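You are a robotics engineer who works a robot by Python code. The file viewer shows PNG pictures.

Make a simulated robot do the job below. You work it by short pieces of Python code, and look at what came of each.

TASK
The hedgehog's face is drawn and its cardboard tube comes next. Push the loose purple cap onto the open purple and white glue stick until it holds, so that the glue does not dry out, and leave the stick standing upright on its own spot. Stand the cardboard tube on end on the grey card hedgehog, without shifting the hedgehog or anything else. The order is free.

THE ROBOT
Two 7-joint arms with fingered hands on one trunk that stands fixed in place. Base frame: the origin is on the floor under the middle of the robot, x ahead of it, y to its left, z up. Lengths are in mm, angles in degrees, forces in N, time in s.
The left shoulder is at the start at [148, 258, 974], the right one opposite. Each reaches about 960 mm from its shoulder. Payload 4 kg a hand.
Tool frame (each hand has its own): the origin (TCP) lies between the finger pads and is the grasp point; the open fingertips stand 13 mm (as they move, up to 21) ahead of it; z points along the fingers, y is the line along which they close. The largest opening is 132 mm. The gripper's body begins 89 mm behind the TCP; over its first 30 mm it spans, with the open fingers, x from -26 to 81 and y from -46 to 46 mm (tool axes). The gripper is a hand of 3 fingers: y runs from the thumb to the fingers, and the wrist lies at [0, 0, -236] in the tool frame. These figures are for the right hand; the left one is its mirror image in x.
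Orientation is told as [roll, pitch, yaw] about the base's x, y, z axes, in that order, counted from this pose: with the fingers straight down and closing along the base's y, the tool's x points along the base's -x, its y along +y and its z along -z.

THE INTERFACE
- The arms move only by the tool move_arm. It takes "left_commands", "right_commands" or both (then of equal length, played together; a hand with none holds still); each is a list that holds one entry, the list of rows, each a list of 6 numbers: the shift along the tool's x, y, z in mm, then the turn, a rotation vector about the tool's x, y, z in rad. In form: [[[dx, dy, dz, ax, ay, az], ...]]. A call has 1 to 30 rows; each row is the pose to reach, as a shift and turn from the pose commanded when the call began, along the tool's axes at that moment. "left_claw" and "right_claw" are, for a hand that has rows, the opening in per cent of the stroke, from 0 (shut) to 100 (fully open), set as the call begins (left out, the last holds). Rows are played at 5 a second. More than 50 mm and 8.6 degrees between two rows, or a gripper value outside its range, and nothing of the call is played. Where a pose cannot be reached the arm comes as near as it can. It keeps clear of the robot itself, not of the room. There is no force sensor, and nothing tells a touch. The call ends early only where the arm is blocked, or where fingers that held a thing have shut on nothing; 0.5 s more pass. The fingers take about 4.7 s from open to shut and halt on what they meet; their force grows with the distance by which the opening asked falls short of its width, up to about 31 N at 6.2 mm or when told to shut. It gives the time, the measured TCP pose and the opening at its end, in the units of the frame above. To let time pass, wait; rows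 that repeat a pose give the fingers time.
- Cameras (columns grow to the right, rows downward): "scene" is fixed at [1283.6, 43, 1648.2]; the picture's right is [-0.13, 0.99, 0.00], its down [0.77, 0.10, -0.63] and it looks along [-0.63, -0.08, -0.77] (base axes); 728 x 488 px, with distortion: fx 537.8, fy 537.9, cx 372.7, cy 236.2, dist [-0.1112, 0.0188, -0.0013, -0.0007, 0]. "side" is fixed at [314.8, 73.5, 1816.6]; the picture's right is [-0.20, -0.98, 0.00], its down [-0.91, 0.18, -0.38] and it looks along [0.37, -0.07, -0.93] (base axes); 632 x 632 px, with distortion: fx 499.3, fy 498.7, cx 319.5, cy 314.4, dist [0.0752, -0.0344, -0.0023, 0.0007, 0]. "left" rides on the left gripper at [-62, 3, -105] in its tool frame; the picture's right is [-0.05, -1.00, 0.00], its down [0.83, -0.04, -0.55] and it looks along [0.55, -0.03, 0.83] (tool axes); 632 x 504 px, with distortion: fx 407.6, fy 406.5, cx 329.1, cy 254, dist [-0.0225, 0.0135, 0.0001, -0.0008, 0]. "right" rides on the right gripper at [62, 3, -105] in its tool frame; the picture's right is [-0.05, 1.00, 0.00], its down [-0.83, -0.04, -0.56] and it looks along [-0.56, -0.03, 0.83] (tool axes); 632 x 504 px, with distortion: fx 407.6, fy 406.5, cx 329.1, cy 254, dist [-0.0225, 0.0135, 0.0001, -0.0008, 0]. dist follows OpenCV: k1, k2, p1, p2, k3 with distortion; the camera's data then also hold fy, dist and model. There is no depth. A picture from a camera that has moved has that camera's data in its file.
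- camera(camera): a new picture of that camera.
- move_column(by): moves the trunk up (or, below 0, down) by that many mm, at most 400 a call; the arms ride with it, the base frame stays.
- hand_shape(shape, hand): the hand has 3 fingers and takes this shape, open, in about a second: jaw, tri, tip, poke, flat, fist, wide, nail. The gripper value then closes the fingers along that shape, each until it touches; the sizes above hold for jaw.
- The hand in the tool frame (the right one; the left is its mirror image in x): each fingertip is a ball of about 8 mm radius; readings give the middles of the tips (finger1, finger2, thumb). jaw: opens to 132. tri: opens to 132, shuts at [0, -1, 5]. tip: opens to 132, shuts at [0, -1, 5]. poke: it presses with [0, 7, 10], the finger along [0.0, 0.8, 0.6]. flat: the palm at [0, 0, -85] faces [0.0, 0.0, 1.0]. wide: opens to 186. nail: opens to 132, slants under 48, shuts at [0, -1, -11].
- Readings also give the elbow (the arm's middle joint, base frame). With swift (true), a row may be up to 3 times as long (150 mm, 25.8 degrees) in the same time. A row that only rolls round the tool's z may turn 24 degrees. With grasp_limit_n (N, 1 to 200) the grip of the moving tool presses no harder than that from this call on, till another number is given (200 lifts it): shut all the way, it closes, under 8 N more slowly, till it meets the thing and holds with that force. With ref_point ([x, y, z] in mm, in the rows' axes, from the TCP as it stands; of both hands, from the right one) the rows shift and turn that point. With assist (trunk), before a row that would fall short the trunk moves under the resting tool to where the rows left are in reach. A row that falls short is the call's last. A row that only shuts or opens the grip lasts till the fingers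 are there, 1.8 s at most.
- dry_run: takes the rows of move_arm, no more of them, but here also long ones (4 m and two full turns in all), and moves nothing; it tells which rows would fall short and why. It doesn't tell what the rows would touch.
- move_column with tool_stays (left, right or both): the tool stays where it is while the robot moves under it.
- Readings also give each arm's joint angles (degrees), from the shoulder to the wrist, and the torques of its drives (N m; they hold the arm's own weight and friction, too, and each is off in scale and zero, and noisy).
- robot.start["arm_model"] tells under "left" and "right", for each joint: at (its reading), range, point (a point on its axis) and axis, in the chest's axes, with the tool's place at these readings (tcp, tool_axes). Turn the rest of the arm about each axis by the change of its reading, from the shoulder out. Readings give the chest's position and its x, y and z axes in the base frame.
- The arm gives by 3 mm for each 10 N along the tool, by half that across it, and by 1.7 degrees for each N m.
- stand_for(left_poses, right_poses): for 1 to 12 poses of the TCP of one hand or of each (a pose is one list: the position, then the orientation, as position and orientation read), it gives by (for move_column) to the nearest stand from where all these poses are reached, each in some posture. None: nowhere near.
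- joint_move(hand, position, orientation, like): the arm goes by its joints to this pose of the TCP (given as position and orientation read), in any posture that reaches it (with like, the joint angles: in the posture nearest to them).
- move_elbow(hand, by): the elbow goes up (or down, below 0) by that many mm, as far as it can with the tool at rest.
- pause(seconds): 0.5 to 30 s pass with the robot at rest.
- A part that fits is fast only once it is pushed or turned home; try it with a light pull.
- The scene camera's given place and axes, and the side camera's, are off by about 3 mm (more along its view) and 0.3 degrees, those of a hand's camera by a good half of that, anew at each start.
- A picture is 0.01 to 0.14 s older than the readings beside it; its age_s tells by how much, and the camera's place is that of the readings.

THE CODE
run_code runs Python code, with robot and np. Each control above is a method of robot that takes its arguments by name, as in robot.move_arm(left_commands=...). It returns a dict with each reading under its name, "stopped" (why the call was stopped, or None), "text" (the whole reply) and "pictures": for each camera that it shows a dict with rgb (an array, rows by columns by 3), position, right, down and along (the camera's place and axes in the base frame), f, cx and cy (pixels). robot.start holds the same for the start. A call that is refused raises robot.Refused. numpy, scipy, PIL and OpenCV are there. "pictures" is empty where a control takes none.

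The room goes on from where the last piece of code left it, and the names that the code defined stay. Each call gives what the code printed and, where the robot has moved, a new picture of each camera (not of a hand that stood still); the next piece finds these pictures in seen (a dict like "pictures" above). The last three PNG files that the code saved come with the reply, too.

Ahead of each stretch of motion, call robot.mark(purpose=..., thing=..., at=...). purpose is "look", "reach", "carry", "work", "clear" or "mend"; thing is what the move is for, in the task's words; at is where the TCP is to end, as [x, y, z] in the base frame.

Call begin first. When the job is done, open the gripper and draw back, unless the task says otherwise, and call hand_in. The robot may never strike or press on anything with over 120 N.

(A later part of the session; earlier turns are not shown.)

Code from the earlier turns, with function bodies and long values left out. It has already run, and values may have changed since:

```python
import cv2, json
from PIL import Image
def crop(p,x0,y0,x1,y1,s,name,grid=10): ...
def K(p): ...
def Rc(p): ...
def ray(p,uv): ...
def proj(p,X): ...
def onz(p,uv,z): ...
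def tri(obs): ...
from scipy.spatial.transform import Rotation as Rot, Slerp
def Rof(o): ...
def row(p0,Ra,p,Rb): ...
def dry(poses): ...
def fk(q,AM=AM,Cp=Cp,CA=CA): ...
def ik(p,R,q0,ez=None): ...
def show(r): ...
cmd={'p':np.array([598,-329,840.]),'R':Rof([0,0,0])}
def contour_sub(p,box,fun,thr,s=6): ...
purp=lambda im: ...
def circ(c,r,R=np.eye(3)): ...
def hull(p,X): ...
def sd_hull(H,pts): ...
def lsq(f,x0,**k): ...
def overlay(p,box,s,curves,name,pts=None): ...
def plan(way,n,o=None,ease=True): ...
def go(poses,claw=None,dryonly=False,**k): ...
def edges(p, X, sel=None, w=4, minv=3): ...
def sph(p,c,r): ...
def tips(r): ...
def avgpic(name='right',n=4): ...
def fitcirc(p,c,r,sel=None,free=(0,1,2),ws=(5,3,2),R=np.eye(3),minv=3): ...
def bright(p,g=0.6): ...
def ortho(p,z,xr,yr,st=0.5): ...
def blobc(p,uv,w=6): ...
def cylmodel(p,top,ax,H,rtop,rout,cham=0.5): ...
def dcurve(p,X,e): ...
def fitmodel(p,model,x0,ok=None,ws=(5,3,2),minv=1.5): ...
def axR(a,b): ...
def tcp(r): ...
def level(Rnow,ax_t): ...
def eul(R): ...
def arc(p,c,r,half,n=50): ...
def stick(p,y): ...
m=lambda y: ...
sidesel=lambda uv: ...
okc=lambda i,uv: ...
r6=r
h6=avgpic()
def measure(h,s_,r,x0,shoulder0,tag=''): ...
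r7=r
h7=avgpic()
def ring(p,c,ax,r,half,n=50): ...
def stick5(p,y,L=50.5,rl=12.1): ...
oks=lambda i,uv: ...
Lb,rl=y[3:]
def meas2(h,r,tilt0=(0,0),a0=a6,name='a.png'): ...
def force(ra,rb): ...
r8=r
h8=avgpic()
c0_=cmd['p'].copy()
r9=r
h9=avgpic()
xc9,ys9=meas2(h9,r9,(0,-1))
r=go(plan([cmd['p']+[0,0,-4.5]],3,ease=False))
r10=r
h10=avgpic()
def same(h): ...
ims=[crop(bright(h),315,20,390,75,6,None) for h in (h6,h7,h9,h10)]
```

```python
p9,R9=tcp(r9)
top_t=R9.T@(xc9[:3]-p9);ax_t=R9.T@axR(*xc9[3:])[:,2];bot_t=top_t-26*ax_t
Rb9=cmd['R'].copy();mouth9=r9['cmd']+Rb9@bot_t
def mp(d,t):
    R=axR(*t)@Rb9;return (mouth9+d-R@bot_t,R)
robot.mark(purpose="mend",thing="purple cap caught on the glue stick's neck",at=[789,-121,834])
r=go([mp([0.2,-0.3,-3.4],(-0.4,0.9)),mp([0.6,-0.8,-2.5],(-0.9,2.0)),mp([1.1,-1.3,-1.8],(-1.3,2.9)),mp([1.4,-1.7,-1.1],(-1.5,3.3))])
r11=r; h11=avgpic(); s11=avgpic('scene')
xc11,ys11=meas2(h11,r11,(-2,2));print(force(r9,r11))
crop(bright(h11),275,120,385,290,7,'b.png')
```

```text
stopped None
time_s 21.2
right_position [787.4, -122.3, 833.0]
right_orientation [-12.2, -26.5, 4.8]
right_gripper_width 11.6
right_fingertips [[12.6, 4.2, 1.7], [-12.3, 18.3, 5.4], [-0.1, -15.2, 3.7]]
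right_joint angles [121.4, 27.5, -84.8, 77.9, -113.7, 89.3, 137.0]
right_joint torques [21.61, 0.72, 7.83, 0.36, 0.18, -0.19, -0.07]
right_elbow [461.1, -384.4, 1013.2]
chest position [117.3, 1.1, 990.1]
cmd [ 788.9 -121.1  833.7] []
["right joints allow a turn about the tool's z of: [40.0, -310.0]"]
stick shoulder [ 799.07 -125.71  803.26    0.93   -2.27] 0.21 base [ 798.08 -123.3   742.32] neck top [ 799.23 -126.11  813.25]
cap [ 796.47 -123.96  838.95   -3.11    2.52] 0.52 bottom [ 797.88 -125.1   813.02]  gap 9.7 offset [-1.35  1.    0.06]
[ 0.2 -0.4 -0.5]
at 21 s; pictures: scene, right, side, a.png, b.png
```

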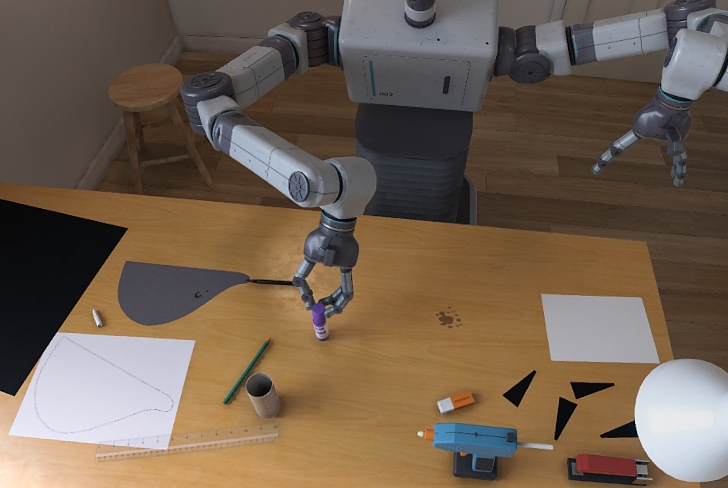

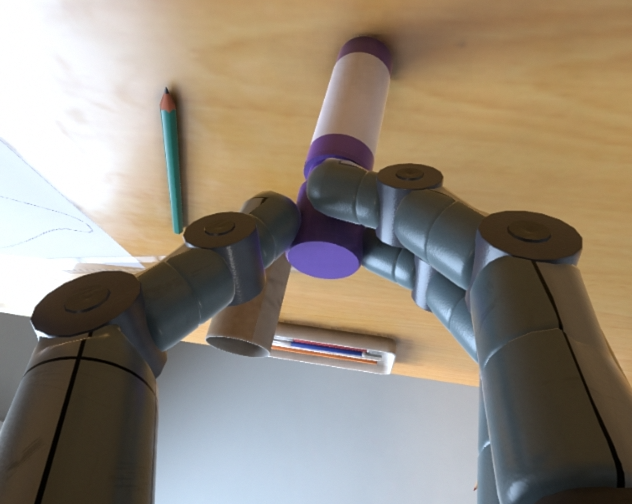

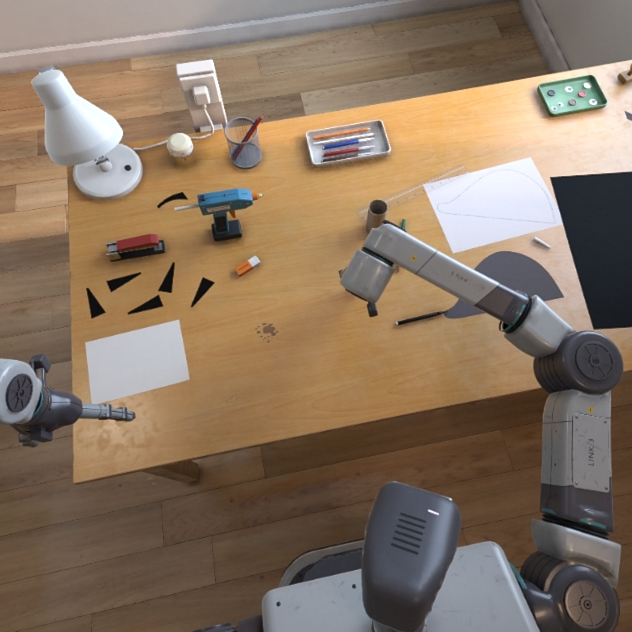

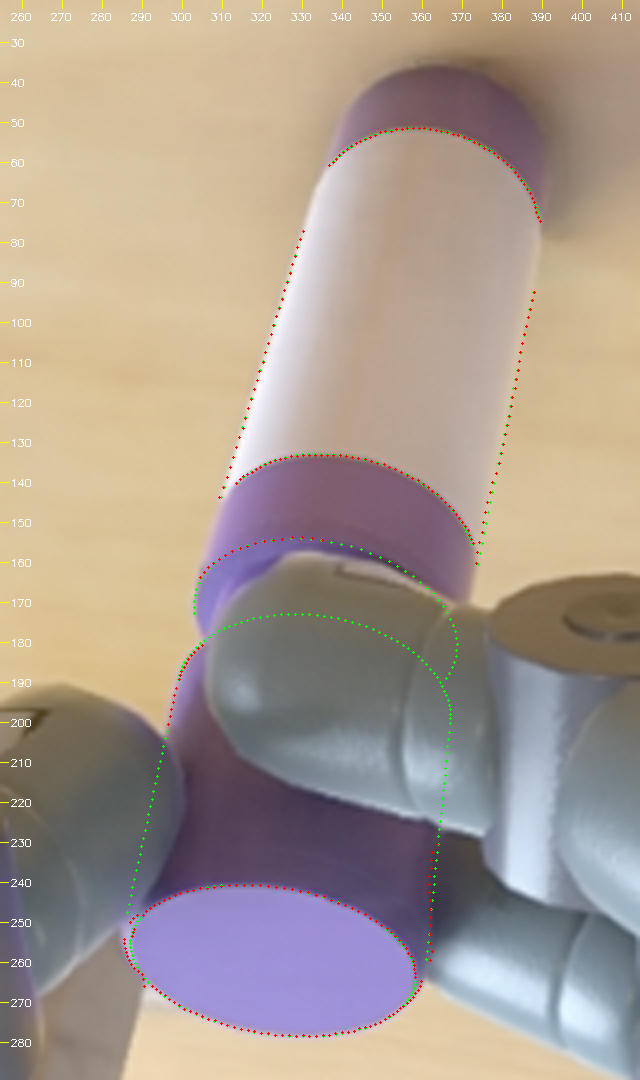

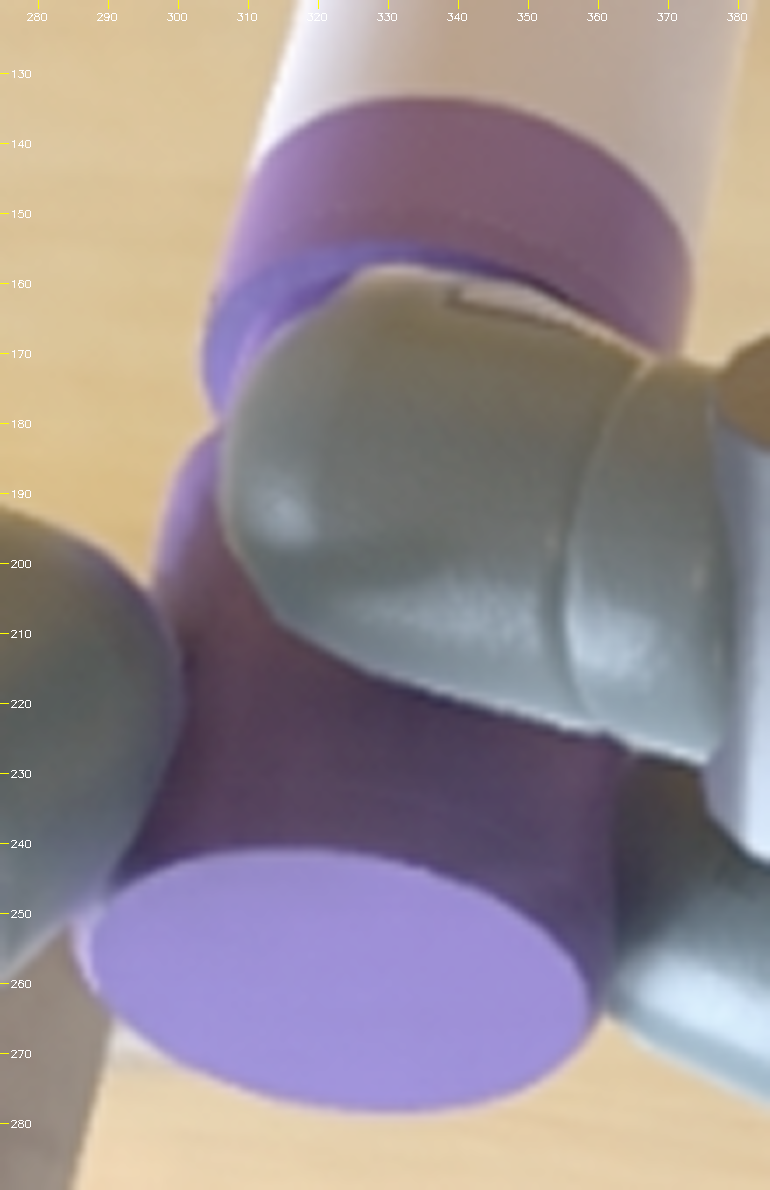

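```python
r=go([mp([1.5,-1.7,-0.5],(-1.5,3.3))])
r12=r; h12=avgpic()
xc12,ys12=meas2(h12,r12,(-2,2),a0=ys11);print(force(r9,r12))
crop(bright(h12),275,120,385,290,7,'b.png')
```

```text
stopped None
time_s 21.7
right_position [789.3, -121.2, 834.2]
right_orientation [-12.5, -26.5, 4.9]
right_gripper_width 11.6
right_fingertips [[12.6, 4.2, 1.7], [-12.3, 18.3, 5.4], [-0.1, -15.2, 3.7]]
right_joint angles [121.5, 27.3, -84.8, 77.8, -113.8, 89.5, 137.0]
right_joint torques [22.09, -0.03, 8.34, -0.04, 0.23, -0.2, 0.03]
right_elbow [456.9, -388.3, 1012.9]
chest position [117.3, 1.1, 990.2]
cmd [ 789.  -121.1  834.3] []
["right joints allow a turn about the tool's z of: [40.0, -310.0]"]
stick shoulder [ 799.22 -123.03  802.      0.54   -0.27] 0.36 base [ 798.65 -122.74  741.01] neck top [ 799.32 -123.08  812.  ]
cap [ 797.23 -122.89  840.19   -1.99    2.36] 0.5 bottom [ 798.13 -123.96  814.23]  gap 12.22 offset [-1.21 -0.87  0.01]
[-0.1 -0.3  0.5]
at 22 s; pictures: scene, side, a.png, b.png
```

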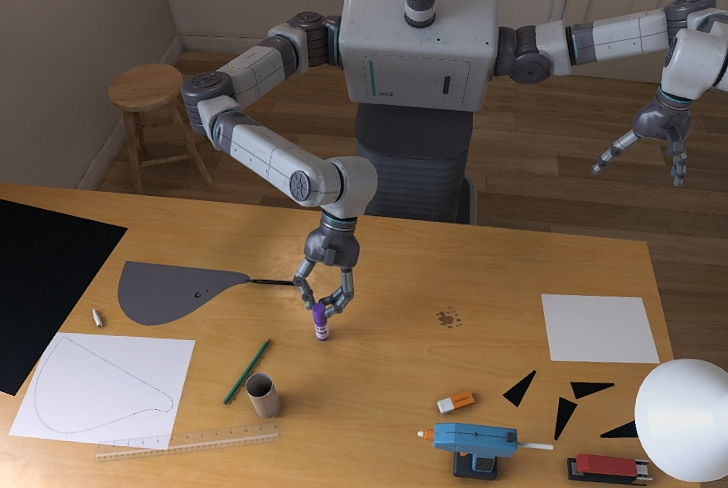

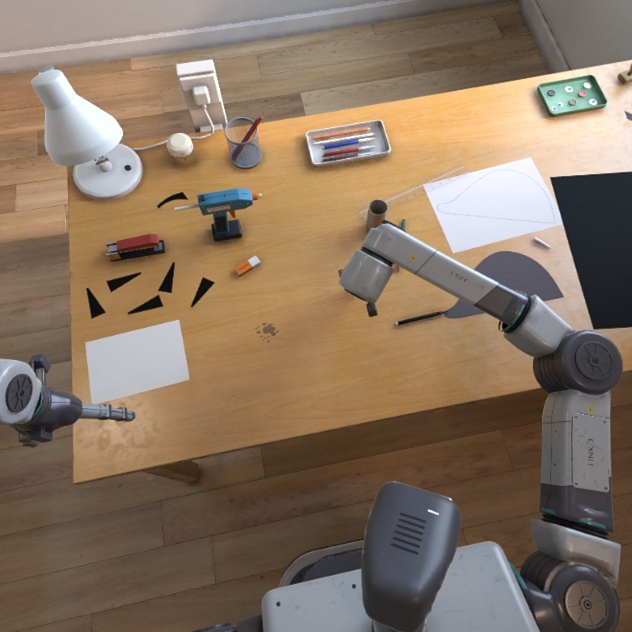

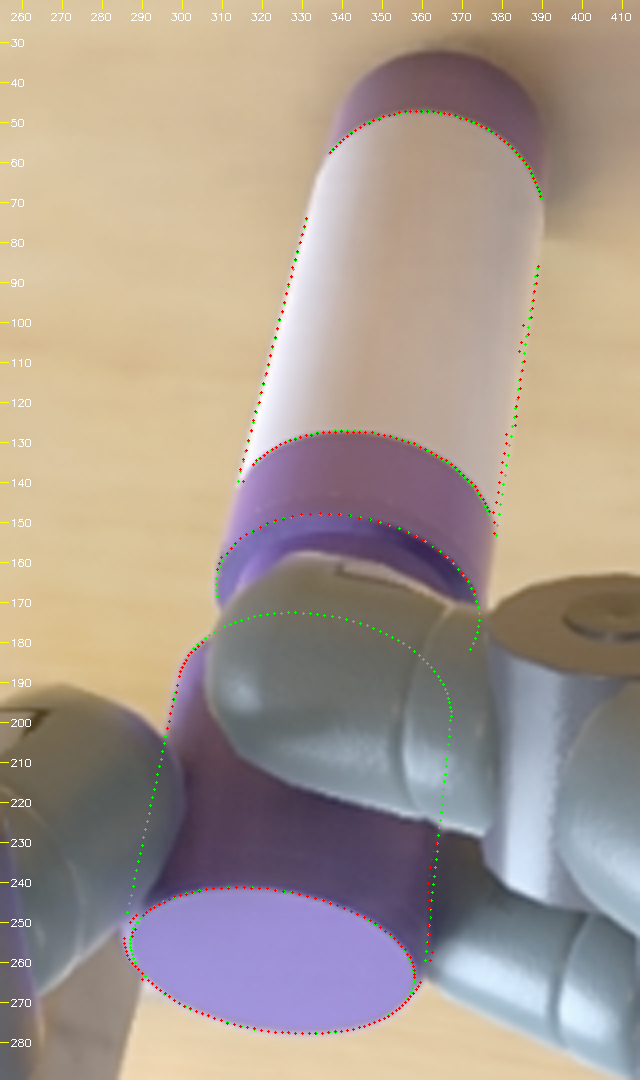

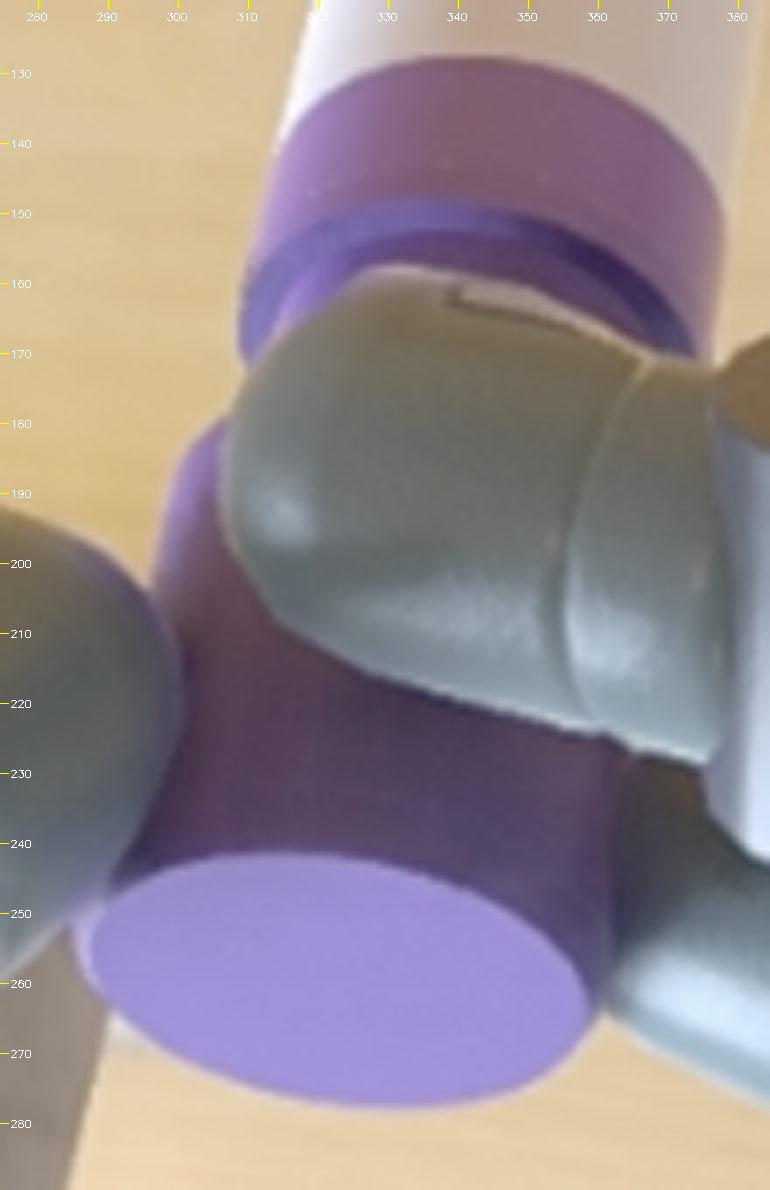

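```python
def chroma(h):
    q=dict(h);im=(h['rgb'].astype(float)/255)**2.2
    b=im[...,2]-0.5*(im[...,0]+im[...,1]);q['rgb']=np.repeat((b*255)[...,None],3,2);return q
def fitstick(h,a0,free_tilt=False,t0=(0,-0.17)):
    hc=chroma(h);x=np.r_[a0[:3],t0].astype(float);n=5 if free_tilt else 3
    for w in (6,3,2,2):
        E=[edges(h if i<3 else hc,X,oks(i,proj(h,X)),w=w,minv=1.0) for i,X in enumerate(stick5(h,x,Lb,rl))]
        def f(y):
            z=x.copy();z[:n]=y[:n];M=stick5(h,z,Lb,rl);M2=stick5(h,z,Lb,y[n])
            return np.concatenate([dcurve(h,X,e) for X,e in zip(M[:3]+M2[3:],E)])
        s=lsq(f,np.r_[x[:n],rl],loss='cauchy',f_scale=0.3);x[:n]=s.x[:n]
    return x,np.concatenate([e for e in E if len(e)]),s.x[n]
botcam=Rc(h9)@(xc9[:3]-26*axR(*xc9[3:])[:,2]-h9['position'])
def off(h,a0=None):
    b=h['position']+Rc(h).T@botcam
    for ft in (False,True):
        y,e,rr=fitstick(h,[797.9,-122.3,802.9] if a0 is None else a0,ft);ax=axR(*y[3:])[:,2];d=b-y[:3]
        print('  stick',y.round(2),round(rr,2),'gap',round(d@ax,2),'offset',(d-ax*(d@ax))[:2].round(2))
    return y,e
for n,h in (('6',h6),('8',h8),('9',h9),('10',h10),('11',h11),('12',h12)):
    print(n);y,e=off(h)
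overlay(bright(h12),(275,20,415,200),6,stick5(h12,y,Lb,rl),'a.png',e)
```

```text
6
code12:16: RuntimeWarning: invalid value encountered in arccos
  ang=np.arccos(rout/L);ss=np.linspace(2,H-1,30)
  stick [ 797.7  -122.36  803.78    0.     -0.17] 11.95 gap 16.33 offset [0.52 0.2 ]
  stick [ 797.82 -122.33  803.63    0.07   -0.02] 11.95 gap 16.47 offset [0.37 0.11]
8
  stick [ 797.62 -122.7   803.27    0.     -0.17] 11.93 gap 9.83 offset [ 1.22 -0.56]
  stick [ 796.96 -122.52  804.01   -0.22    0.07] 11.89 gap 9.07 offset [ 1.91 -0.78]
9
  stick [ 797.9  -122.41  802.84    0.     -0.17] 11.95 gap 10.92 offset [0.06 0.35]
  stick [ 797.59 -122.31  803.18   -0.09   -0.03] 11.93 gap 10.58 offset [0.37 0.23]
10
  stick [ 797.04 -122.52  803.96    0.     -0.17] 11.94 gap 8.22 offset [-0.57  0.98]
  stick [ 796.   -122.75  805.06   -0.41   -1.12] 11.89 gap 7.1 offset [0.51 1.32]
11
  stick [ 795.82 -124.14  806.77    0.     -0.17] 11.87 gap 5.97 offset [ 1.92 -0.9 ]
  stick [ 797.18 -125.36  805.22    0.22   -1.98] 11.88 gap 7.51 offset [0.53 0.56]
12
  stick [ 797.84 -122.81  803.45    0.     -0.17] 11.94 gap 10.76 offset [ 0.3  -1.09]
  stick [ 797.51 -122.7   803.81   -0.09   -0.01] 11.91 gap 10.4 offset [ 0.64 -1.23]
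at 22 s; pictures: a.png
```

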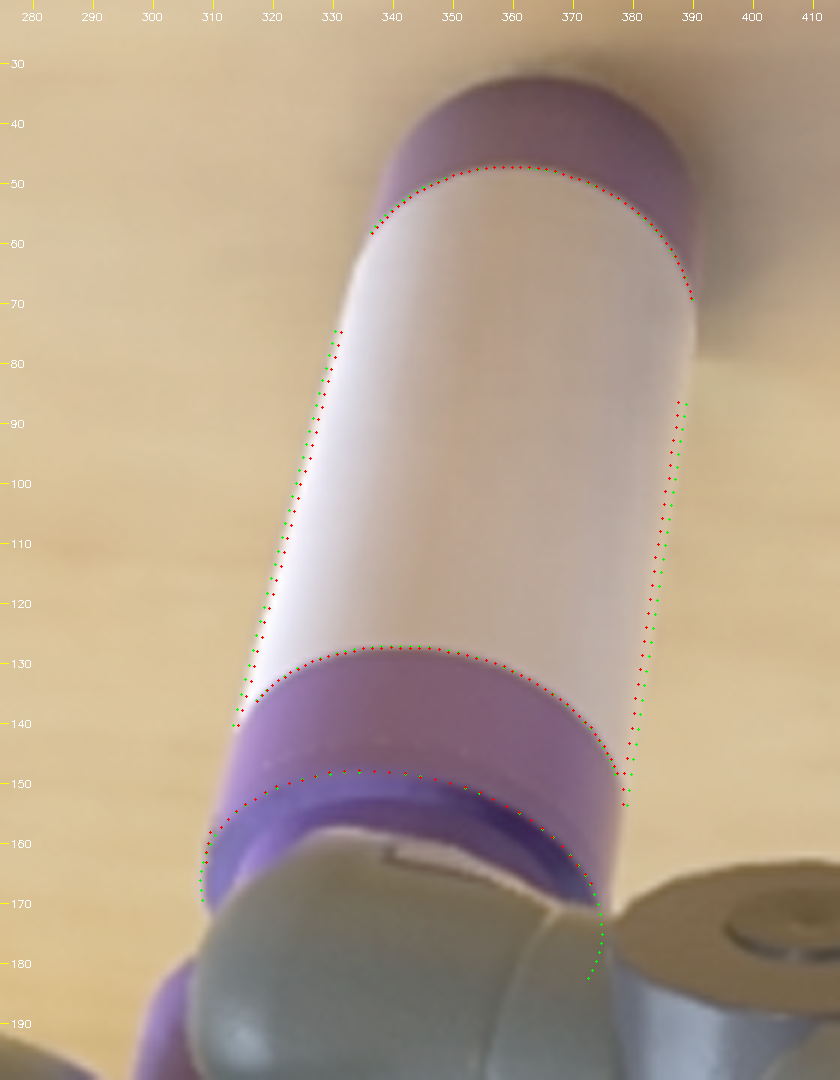

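```python
def hp(h):
    g=np.log(h['rgb'].astype(np.float32).mean(-1)+5);g=cv2.GaussianBlur(g,(0,0),0.8)-cv2.GaussianBlur(g,(0,0),5)
    return np.clip(128+120*np.tanh(g*12),0,255).astype(np.uint8)
mask=np.zeros((504,632),np.uint8)
cv2.fillPoly(mask,[np.array(a) for a in ([(15,15),(290,15),(280,170),(225,185),(165,215),(165,250),(15,250)],[(420,15),(617,15),(617,200),(470,190),(440,145),(400,140)],[(285,335),(395,335),(395,385),(285,385)],[(200,350),(270,350),(270,372),(200,372)])],255)
g9=hp(h9);F=cv2.goodFeaturesToTrack(g9,400,0.002,7,mask=mask,blockSize=9)
def zf(u,v): return 829 if (v>345 and u<275) else (750 if v>330 else (746 if 140<u<180 and v>90 else 742))
X9=np.array([onz(h9,f[0],zf(*f[0])) for f in F])
def refine(h):
    F0=proj(h,X9).astype(np.float32)[:,None];Hm,_=cv2.findHomography(F0,F);g=cv2.warpPerspective(hp(h),Hm,(632,504))
    F1,st,er=cv2.calcOpticalFlowPyrLK(g9,g,F,None,winSize=(21,21),maxLevel=1);F1=cv2.perspectiveTransform(F1,np.linalg.inv(Hm))[:,0];ok=st[:,0]>0
    def mk(y):
        q=dict(h);R=Rc(h)@Rot.from_rotvec(np.radians(y[3:])).as_matrix().T;q['position']=h['position']+y[:3];q['right'],q['down'],q['along']=R;return q
    s=lsq(lambda y:(proj(mk(y),X9[ok])-F1[ok]).ravel(),np.zeros(6),loss='cauchy',f_scale=0.2)
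    return mk(s.x),s.x,np.median(np.abs(s.fun))
def fitbase(h,base,t0=(0,-0.17)):
    hc=chroma(h)
    def full(y):
        ax=axR(y[0],y[1])[:,2];return np.r_[base+y[2:5]+61*ax+[0,0,0],y[:2]]
    x=np.r_[t0,0,0,0.]
    for w in (6,3,2,2):
        E=[edges(h if i<3 else hc,X,oks(i,proj(h,X)),w=w,minv=1.0) for i,X in enumerate(stick5(h,full(x),Lb,rl))]
        def f(y):
            M=stick5(h,full(y),Lb,rl);M2=stick5(h,full(y),Lb,11.94)
            return np.r_[np.concatenate([0.5*np.tanh(dcurve(h,X,e)/(1.5 if w>2 else 0.6)) for X,e in zip(M[:3]+M2[3:],E)]),y[2:4]*1,y[4]*20]
        x=lsq(f,x).x
    return full(x),x
base9=np.array([797.9,-122.41,802.84])-61*axR(0,-0.17)[:,2]
def state(h,rr,t0=(0,-0.17)):
    q,dy,res=refine(h);b=q['position']+Rc(q).T@botcam
    y,x=fitbase(q,base9,t0);ax=axR(*y[3:])[:,2];d=b-y[:3]
    print('cmd',rr['cmd'].round(1),'corr',dy.round(2),round(res,2),'\n   mouth(rigid)',b.round(2),'stick tilt',x[:2].round(2),'dbase',x[2:].round(2),'gap',round(d@ax,2),'offset',(d-ax*(d@ax))[:2].round(2))
    return q,y,b
for n,h,rr in (('6',h6,r6),('7',h7,r7),('8',h8,r8),('9',h9,r9),('10',h10,r10),('11',h11,r11),('12',h12,r12)):
    print(n);state(h,rr)
print(len(F))
```

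```text
6
cmd [ 789.2 -121.7  840.3] corr [ 0.5   0.22 -1.35 -0.   -0.02 -0.09] 0.15 
   mouth(rigid) [ 798.72 -122.18  818.79] stick tilt [-0.11  0.  ] dbase [ 0.1   0.01 -0.  ] gap 15.95 offset [0.86 0.05]
7
cmd [ 789.1 -121.8  830.8] corr [-0.15 -0.62 -0.36 -0.03  0.02 -0.07] 0.12 
   mouth(rigid) [ 798.32 -123.19  811.45] stick tilt [-1.2   0.22] dbase [ 0.08 -0.04  0.  ] gap 8.59 offset [ 1.8  -1.19]
8
cmd [ 789.  -121.3  834.1] corr [-0.03  0.53 -0.33  0.03 -0.07 -0.11] 0.1 
   mouth(rigid) [ 798.89 -122.92  812.89] stick tilt [ 0.03 -0.02] dbase [-0.03 -0.02 -0.  ] gap 10.05 offset [ 0.99 -0.65]
9
cmd [ 788.  -120.6  835.1] corr [ 0. -0. -0. -0. -0. -0.] 0.0 
   mouth(rigid) [ 797.95 -122.09  813.76] stick tilt [ 0.02 -0.07] dbase [-0.03 -0.06  0.  ] gap 10.92 offset [0.05 0.29]
10
cmd [ 788.  -120.6  830.6] corr [ 0.73 -0.55 -0.58 -0.05  0.   -0.04] 0.14 
   mouth(rigid) [ 797.18 -122.26  811.61] stick tilt [ 0.15 -1.17] dbase [ 0.18 -0.19  0.  ] gap 8.74 offset [-1.09  1.59]
11
cmd [ 788.9 -121.1  833.7] corr [ 0.37  0.77 -0.45  0.05  0.03 -0.04] 0.18 
   mouth(rigid) [ 798.04 -124.3   812.2 ] stick tilt [ 0.96 -2.16] dbase [ 0.37 -0.39  0.  ] gap 9.35 offset [-1.4   0.98]
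12
cmd [ 789.  -121.1  834.3] corr [ 0.2   0.28 -0.37  0.    0.04 -0.03] 0.16 
   mouth(rigid) [ 798.28 -123.71  813.77] stick tilt [ 0.13 -0.07] dbase [ 0.11 -0.27  0.  ] gap 10.93 offset [ 0.11 -1.13]
325
at 22 s; pictures: none, as the robot has not moved
```

```python
robot.mark(purpose="work",thing="push the purple cap onto the glue stick",at=[788,-121,823])
T=(-1.5,3.3)
r=go([mp([1.45,-0.92,-0.5],T),mp([1.45,-0.92,-1.0],T),mp([1.45,-0.92,-1.7],T),mp([1.5,-0.92,-2.7],T),mp([1.55,-0.92,-4.2],T)])
r13=r; h13=avgpic()
q,y,b=state(h13,r13);xc13,ys13=meas2(q,r13,(-2,2),a0=y);print(force(r12,r13))
crop(bright(h13),275,120,385,290,7,'b.png')
```

```text
stopped None
time_s 23.2
right_position [790.4, -120.1, 833.5]
right_orientation [-12.4, -26.6, 4.7]
right_gripper_width 11.9
right_fingertips [[12.6, 4.2, 1.7], [-12.3, 16.8, 4.9], [0.1, -14.8, 4.6]]
right_joint angles [121.2, 27.1, -84.9, 77.6, -114.0, 89.2, 137.2]
right_joint torques [18.44, 0.93, 6.24, 0.36, 0.32, -0.14, 0.02]
right_elbow [460.4, -383.8, 1011.4]
chest position [116.8, 1.2, 990.4]
cmd [ 789.  -120.3  830.6] []
["right joints allow a turn about the tool's z of: [40.0, -310.0]"]
cmd [ 789.  -120.3  830.6] corr [ 0.01 -0.36  0.47  0.1   0.07  0.  ] 0.18 
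   mouth(rigid) [ 798.65 -121.96  811.68] stick tilt [-0.45  1.32] dbase [ 0.23 -0.25  0.  ] gap 8.83 offset [ 1.06 -1.08]
stick shoulder [ 797.23 -120.96  803.28   -0.63    1.24] 0.18 base [ 797.9  -122.27  742.29] neck top [ 797.12 -120.74  813.27]
cap [ 797.78 -121.63  838.34    1.49   -1.33] 0.52 bottom [ 797.11 -121.03  812.35]  gap 9.07 offset [-0.02 -0.27  0.01]
[ 1.   0.  -5.4]
at 23 s; pictures: scene, side, a.png, b.png
```

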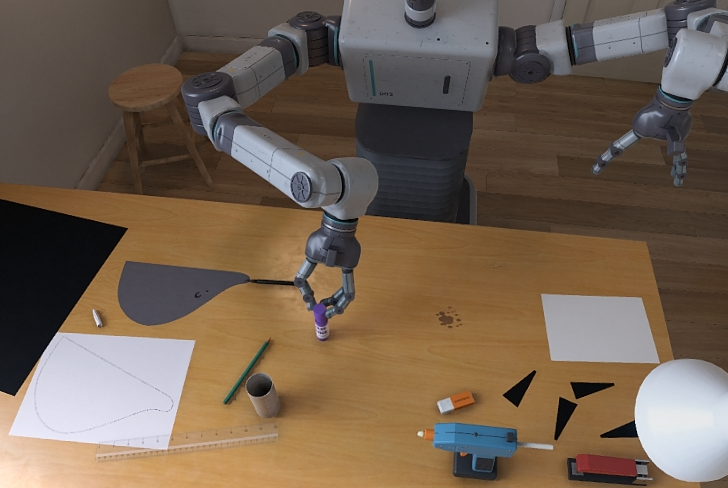

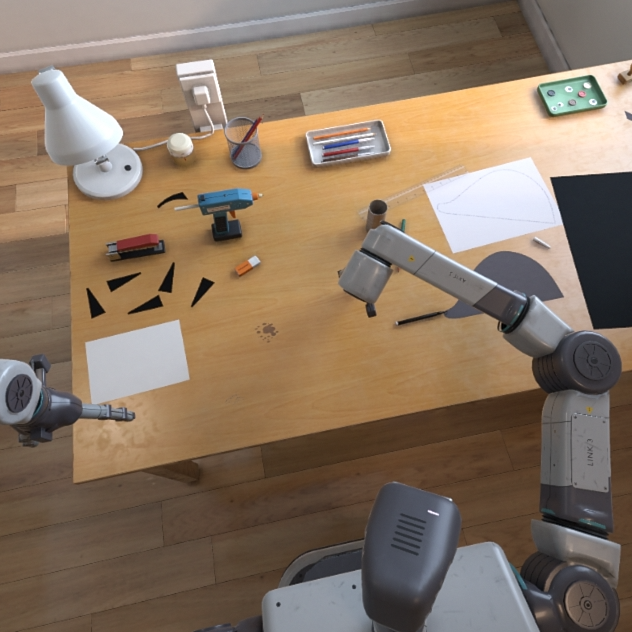

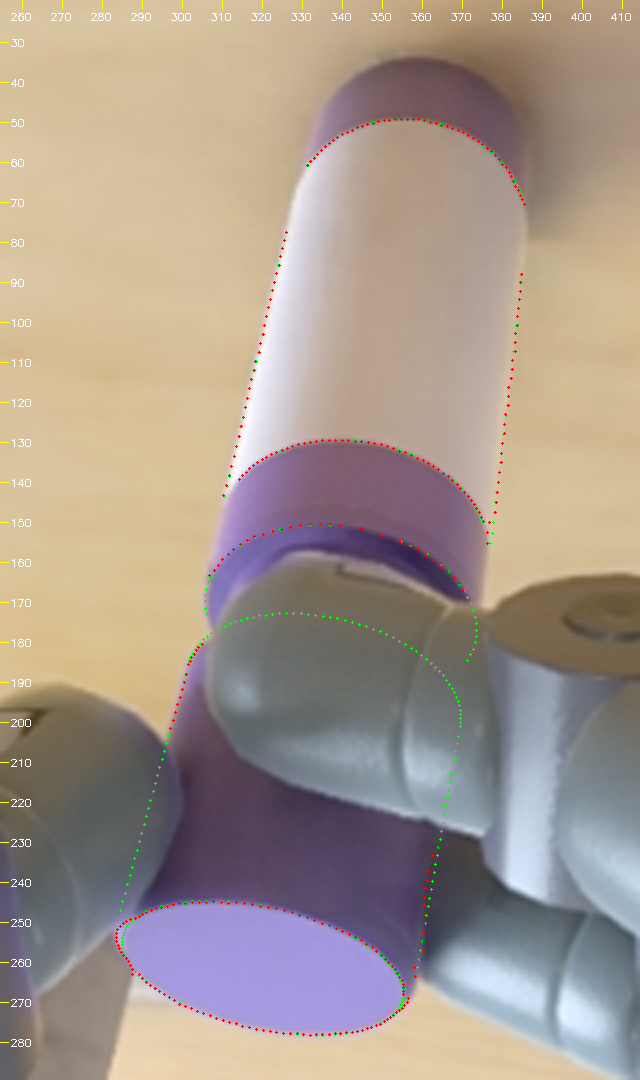

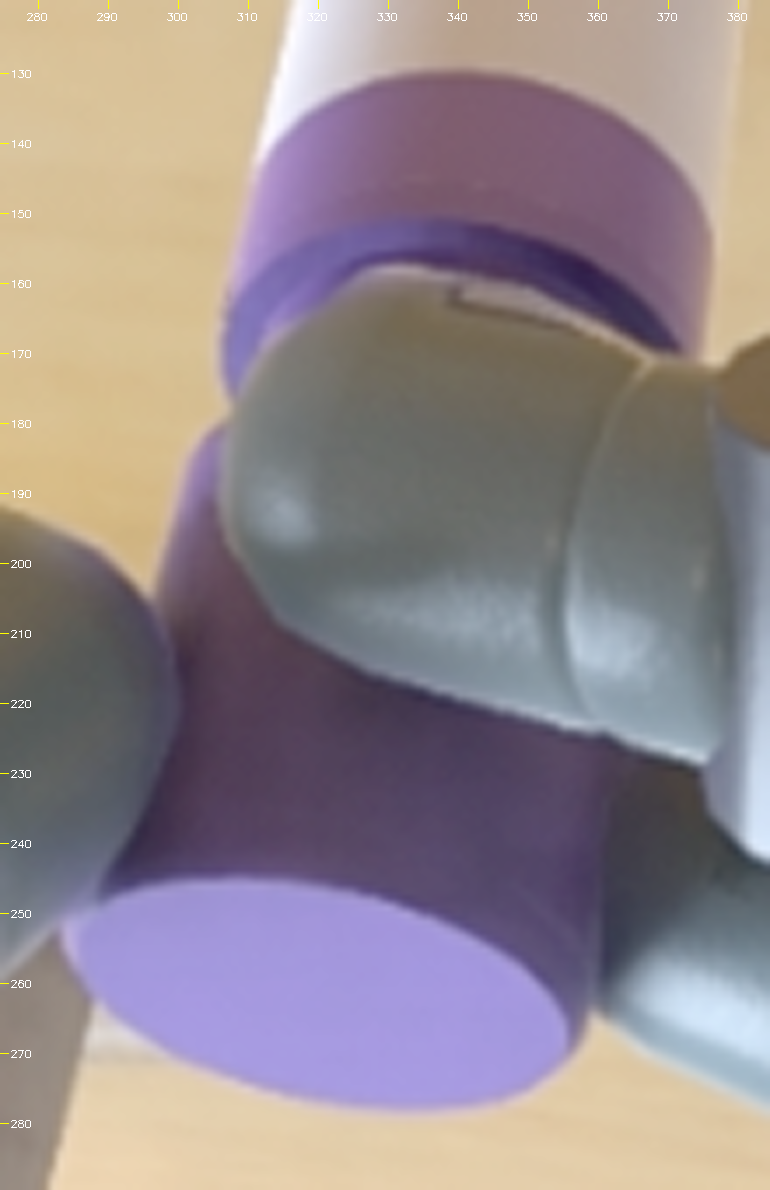

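```python
robot.mark(purpose="mend",thing="purple cap caught on the glue stick's neck",at=[791,-122,836])
cur=[np.array([1.55,-0.92,-4.2]),np.array([-1.5,3.3])]
def seg(d,t,n):
    d=np.array(d,float);t=np.array(t,float)
    out=[mp(cur[0]+(d-cur[0])*s,cur[1]+(t-cur[1])*s) for s in np.arange(1,n+1)/n];cur[0],cur[1]=d,t;return out
r=go(seg([-1.2,0.1,-0.7],[10.5,-2.5],9))
r14=r; h14=avgpic(); s14=avgpic('scene')
q,y,b=state(h14,r14);xc14,ys14=meas2(q,r14,(10,-3.5),a0=y);print(force(r12,r14))
crop(bright(h14),275,120,385,290,7,'b.png')
```

```text
stopped None
time_s 25.3
right_position [791.9, -122.0, 835.9]
right_orientation [-5.7, -14.9, 2.1]
right_gripper_width 11.9
right_fingertips [[12.6, 4.2, 1.7], [-12.3, 16.8, 4.9], [0.1, -14.8, 4.6]]
right_joint angles [119.9, 24.4, -81.0, 65.7, -104.5, 93.4, 128.4]
right_joint torques [22.39, -0.29, 7.86, 0.6, 0.53, -0.19, -0.01]
right_elbow [465.9, -368.8, 1006.8]
chest position [117.5, 1.1, 990.2]
cmd [ 791.  -121.5  835.8] []
["right joints allow a turn about the tool's z of: [40.0, -300.0]"]
cmd [ 791.  -121.5  835.8] corr [-1.5   0.41 -0.94  0.1  -0.24 -0.03] 0.51 
   mouth(rigid) [ 795.51 -122.82  812.64] stick tilt [-1.63 -0.33] dbase [-0.64 -0.01 -0.  ] gap 9.82 offset [ 0.27 -0.18]
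stick shoulder [ 795.65 -122.55  802.61   -1.59   -0.44] 0.19 base [ 797.34 -122.07  741.63] neck top [ 795.38 -122.62  812.61]
cap [ 799.54 -124.74  838.68    9.23   -4.16] 0.47 bottom [ 795.37 -122.86  813.09]  gap 10.49 offset [ 0.01 -0.23 -0.  ]
[-0.8  0.9 -0.6]
at 25 s; pictures: scene, right, side, a.png, b.png
```

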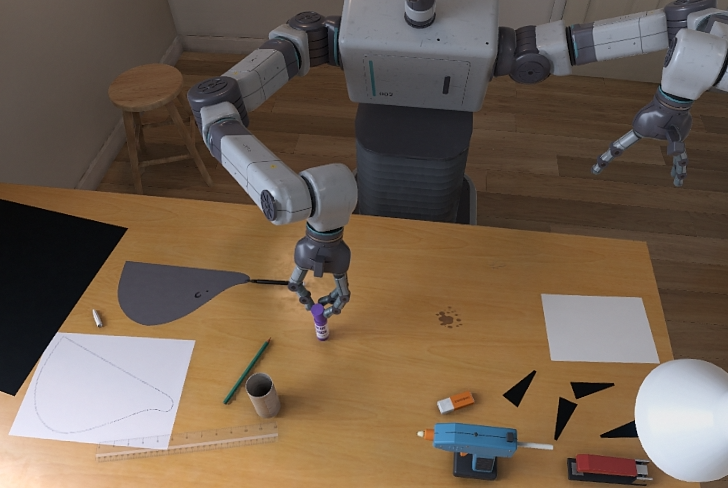

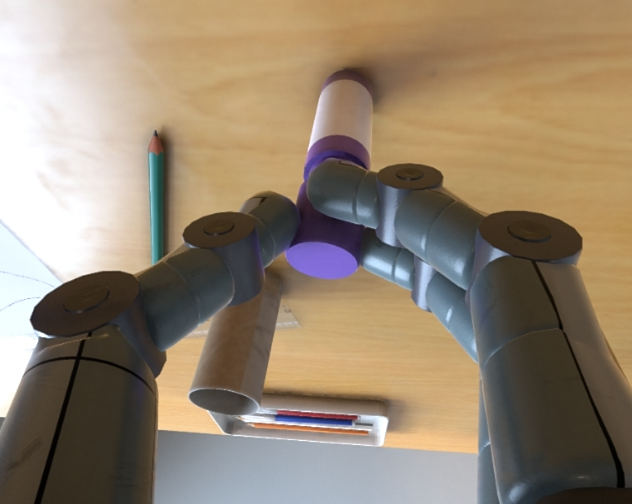

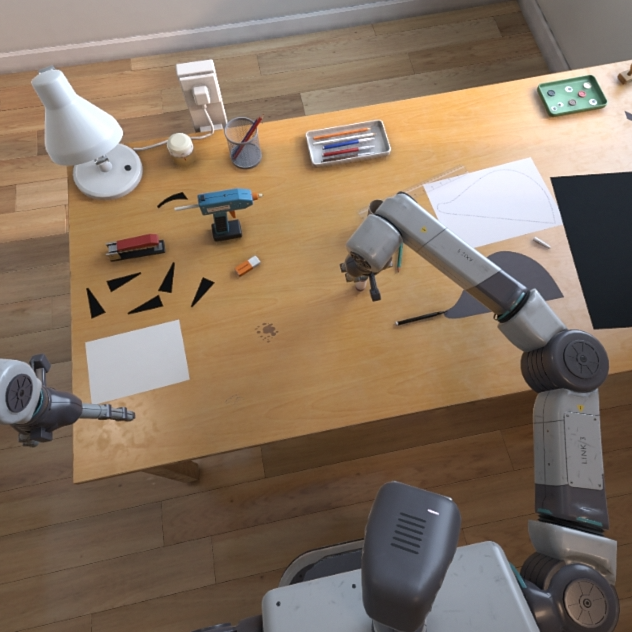

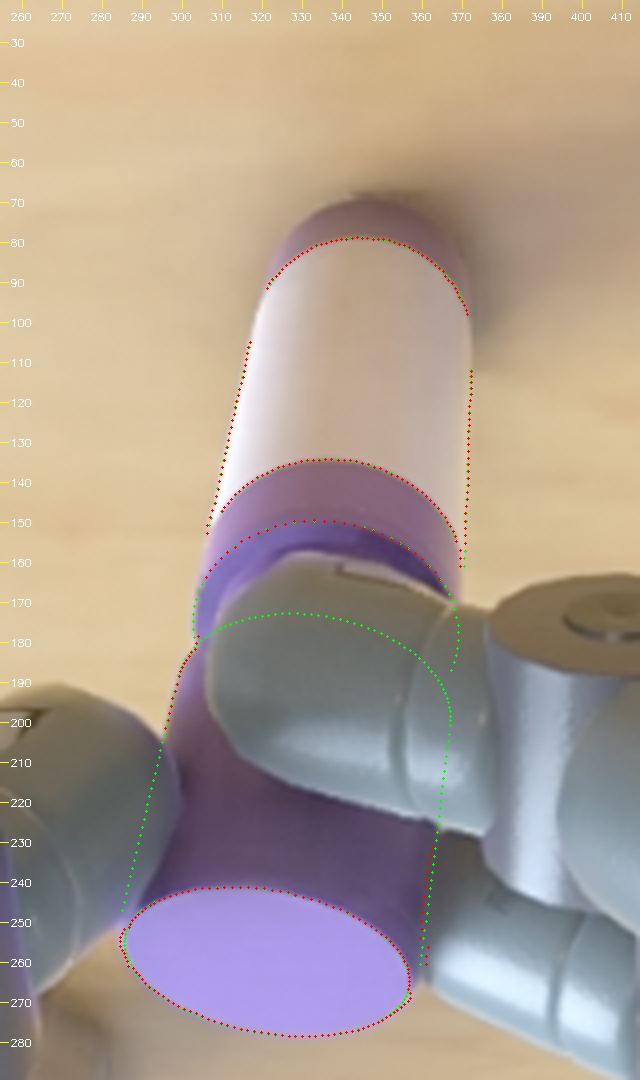

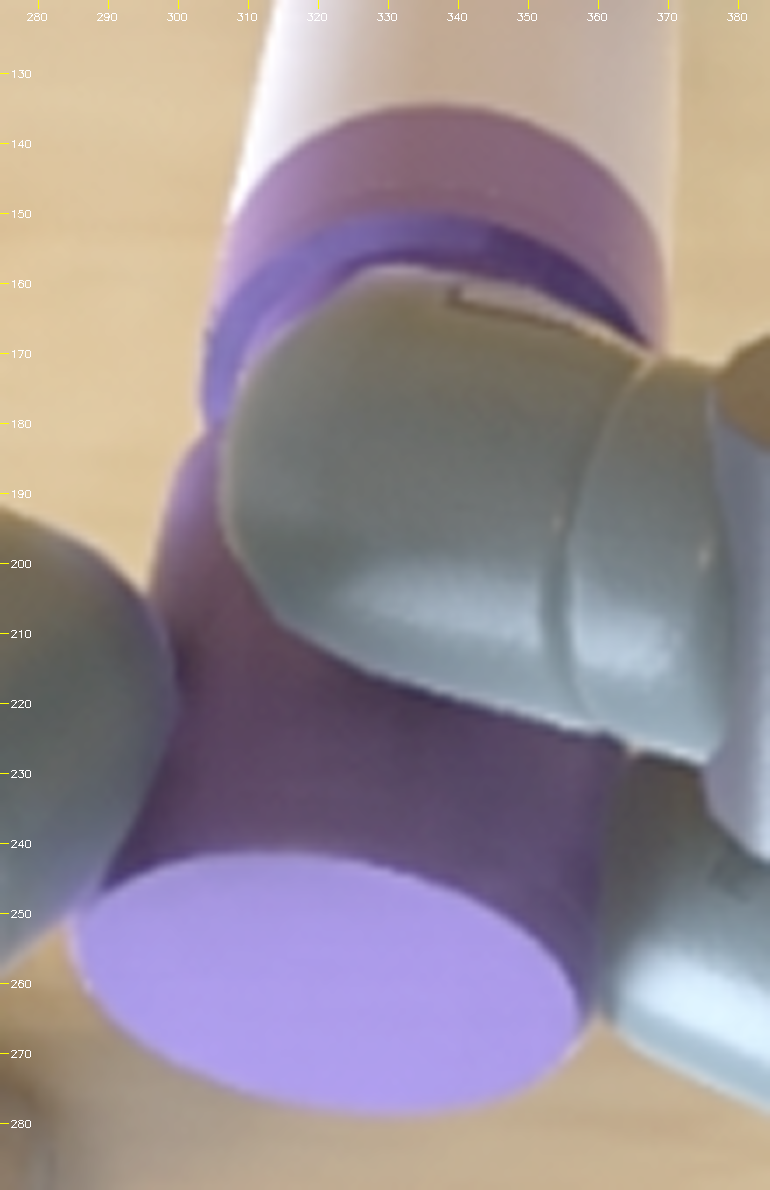

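```python
robot.mark(purpose="work",thing="push the purple cap onto the glue stick",at=[788,-121,823])
r=go(seg([-1.2,0.4,-2.3],[9,-1.8],3)+seg([-1.0,0.5,-4.4],[3.5,0.6],5))
r15=r; h15=avgpic(); s15=avgpic('scene')
q,y,b=state(h15,r15);xc15,ys15=meas2(q,r15,(3,-1),a0=y);print(force(r9,r15))
crop(bright(h15),275,120,385,290,7,'b.png')
```

```text
stopped None
time_s 27.2
right_position [788.6, -119.0, 831.4]
right_orientation [-9.0, -21.7, 3.2]
right_gripper_width 11.9
right_fingertips [[12.6, 4.2, 1.7], [-12.3, 16.8, 4.9], [0.1, -14.8, 4.6]]
right_joint angles [120.3, 26.4, -82.9, 73.4, -109.8, 90.7, 133.8]
right_joint torques [22.0, 1.2, 6.9, 0.66, 0.27, -0.38, 0.13]
right_elbow [463.2, -380.6, 1008.1]
chest position [117.3, 1.1, 990.2]
cmd [ 788.4 -119.9  831.3] []
["right joints allow a turn about the tool's z of: [40.0, -300.0]"]
cmd [ 788.4 -119.9  831.3] corr [ 0.05  0.02 -0.15  0.02 -0.03 -0.08] 0.19 
   mouth(rigid) [ 795.66 -121.42  809.42] stick tilt [-1.56  0.67] dbase [-0.16 -0.16 -0.  ] gap 6.61 offset [-0.24  0.18]
stick shoulder [ 796.   -121.59  802.92   -1.6     0.62] 0.2 base [ 797.7  -122.25  741.94] neck top [ 795.72 -121.48  812.91]
cap [ 796.25 -121.96  836.02    2.79   -1.33] 0.54 bottom [ 794.99 -121.36  810.06]  gap 7.17 offset [-0.82  0.15 -0.02]
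[ 0.8  0.4 -2. ]
at 27 s; pictures: scene, right, side, a.png, b.png
```

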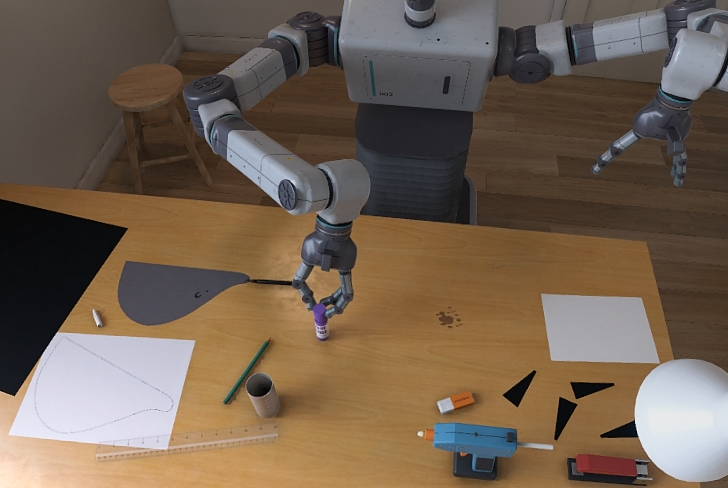

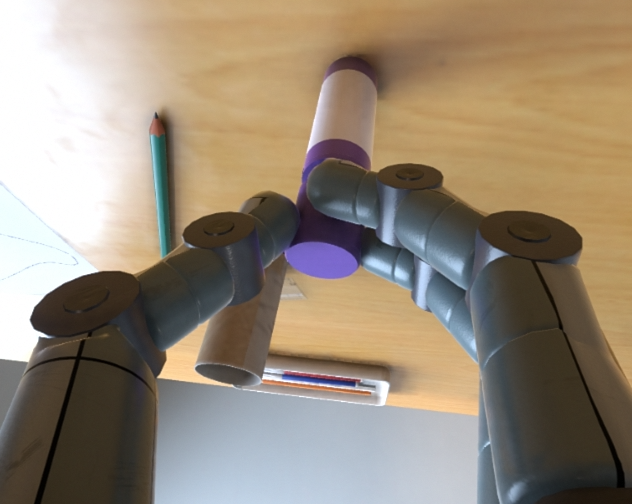

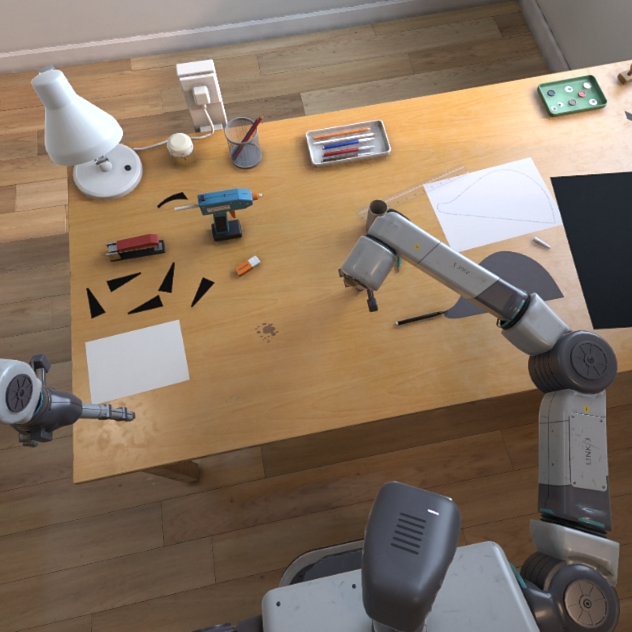

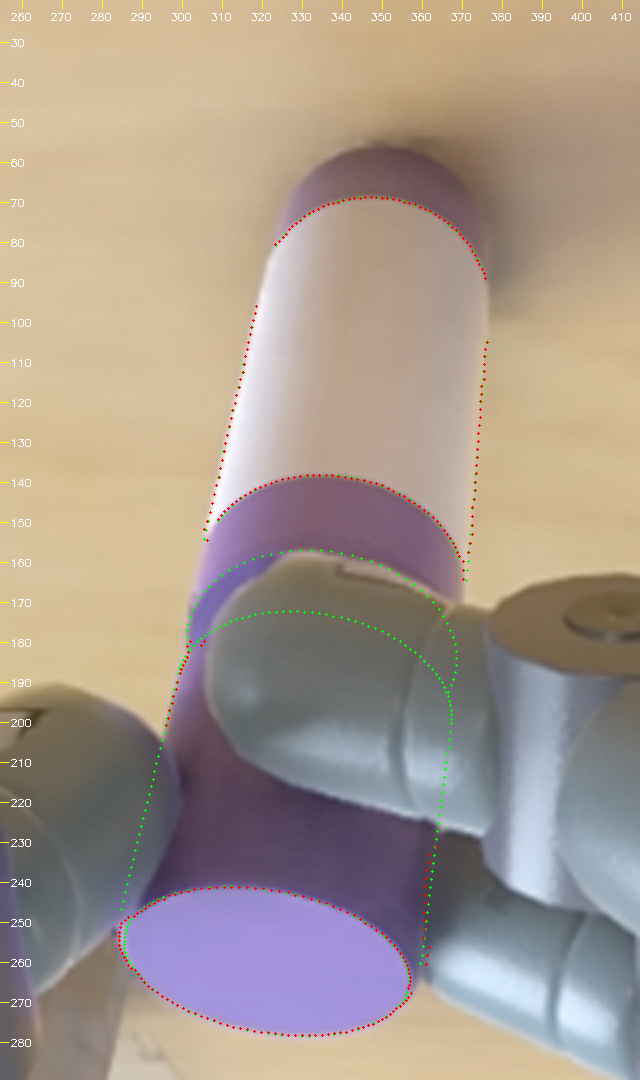

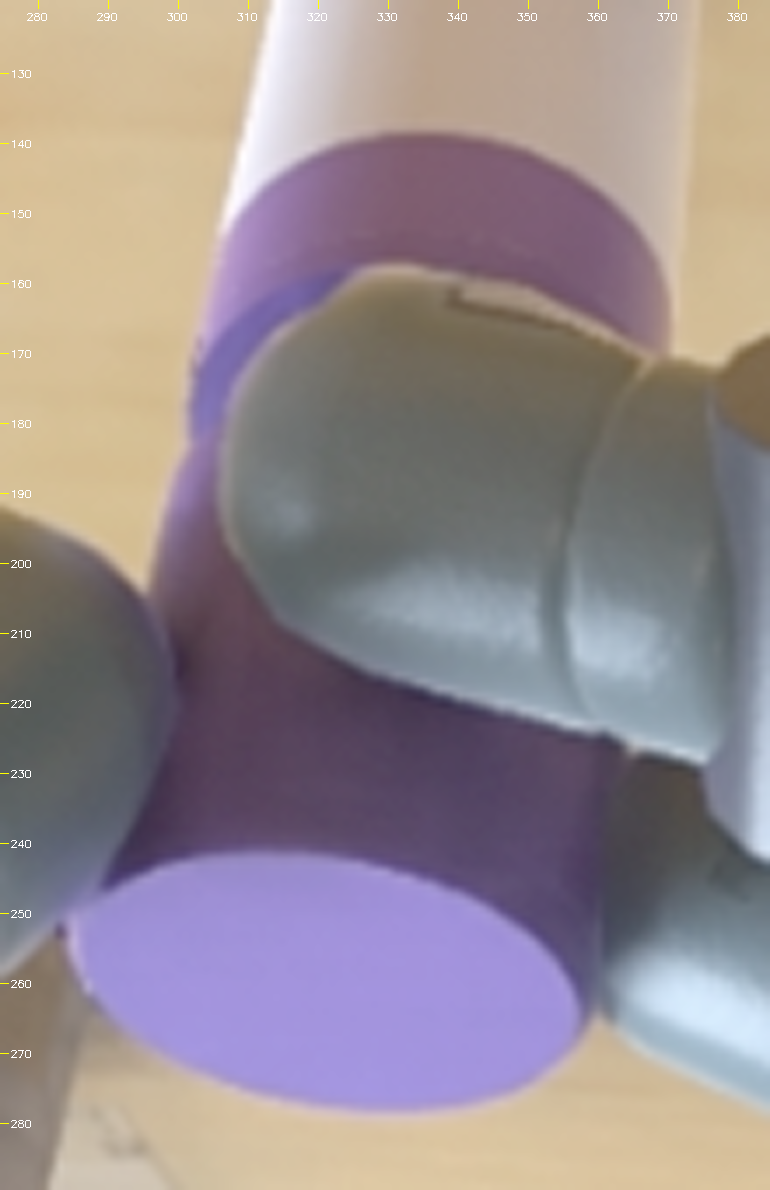

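```python
r=go(seg([0.8,-0.4,-6.0],[0.7,1.9],3)+seg([0.8,-0.4,-13.5],[0.7,1.9],5))
r16=r; h16=avgpic(); s16=avgpic('scene')
q,y,b=state(h16,r16);xc16,ys16=meas2(q,r16,(0,0),a0=y);print(force(r9,r16))
crop(bright(h16),275,120,385,290,7,'b.png')
A=crop(bright(s15),300,295,340,345,12,None);B=crop(bright(s16),300,295,340,345,12,None);Image.fromarray(np.hstack([A,B])).save('c.png')
```

```text
stopped None
time_s 29.1
right_position [788.1, -119.7, 824.6]
right_orientation [-10.4, -24.8, 3.9]
right_gripper_width 12.0
right_fingertips [[12.6, 4.2, 1.7], [-12.3, 16.8, 4.9], [0.1, -14.8, 4.6]]
right_joint angles [120.7, 27.3, -85.2, 76.3, -111.8, 88.3, 136.5]
right_joint torques [18.74, 0.24, 6.36, -0.12, 0.36, -0.27, 0.05]
right_elbow [461.9, -386.1, 1009.8]
chest position [116.2, 0.7, 990.8]
cmd [ 789.1 -120.3  821.7] []
["right joints allow a turn about the tool's z of: [40.0, -310.0]"]
cmd [ 789.1 -120.3  821.7] corr [-0.36 -0.18 -1.03  0.07 -0.12  0.01] 0.23 
   mouth(rigid) [ 797.81 -122.28  802.68] stick tilt [ 0.22 -0.08] dbase [-0.04 -0.21  0.  ] gap -0.17 offset [-0.29  0.25]
stick shoulder [ 797.91 -122.42  803.04    0.12   -0.14] 0.17 base [ 797.78 -122.27  742.04] neck top [ 797.93 -122.44  813.04]
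cap [ 796.28 -122.26  830.22    0.06   -0.05] 0.52 bottom [ 796.25 -122.24  804.22]  gap 1.17 offset [-1.66  0.18  0.  ]
[ 1.1  0.3 -4.9]
at 29 s; pictures: scene, right, side, a.png, b.png, c.png
```

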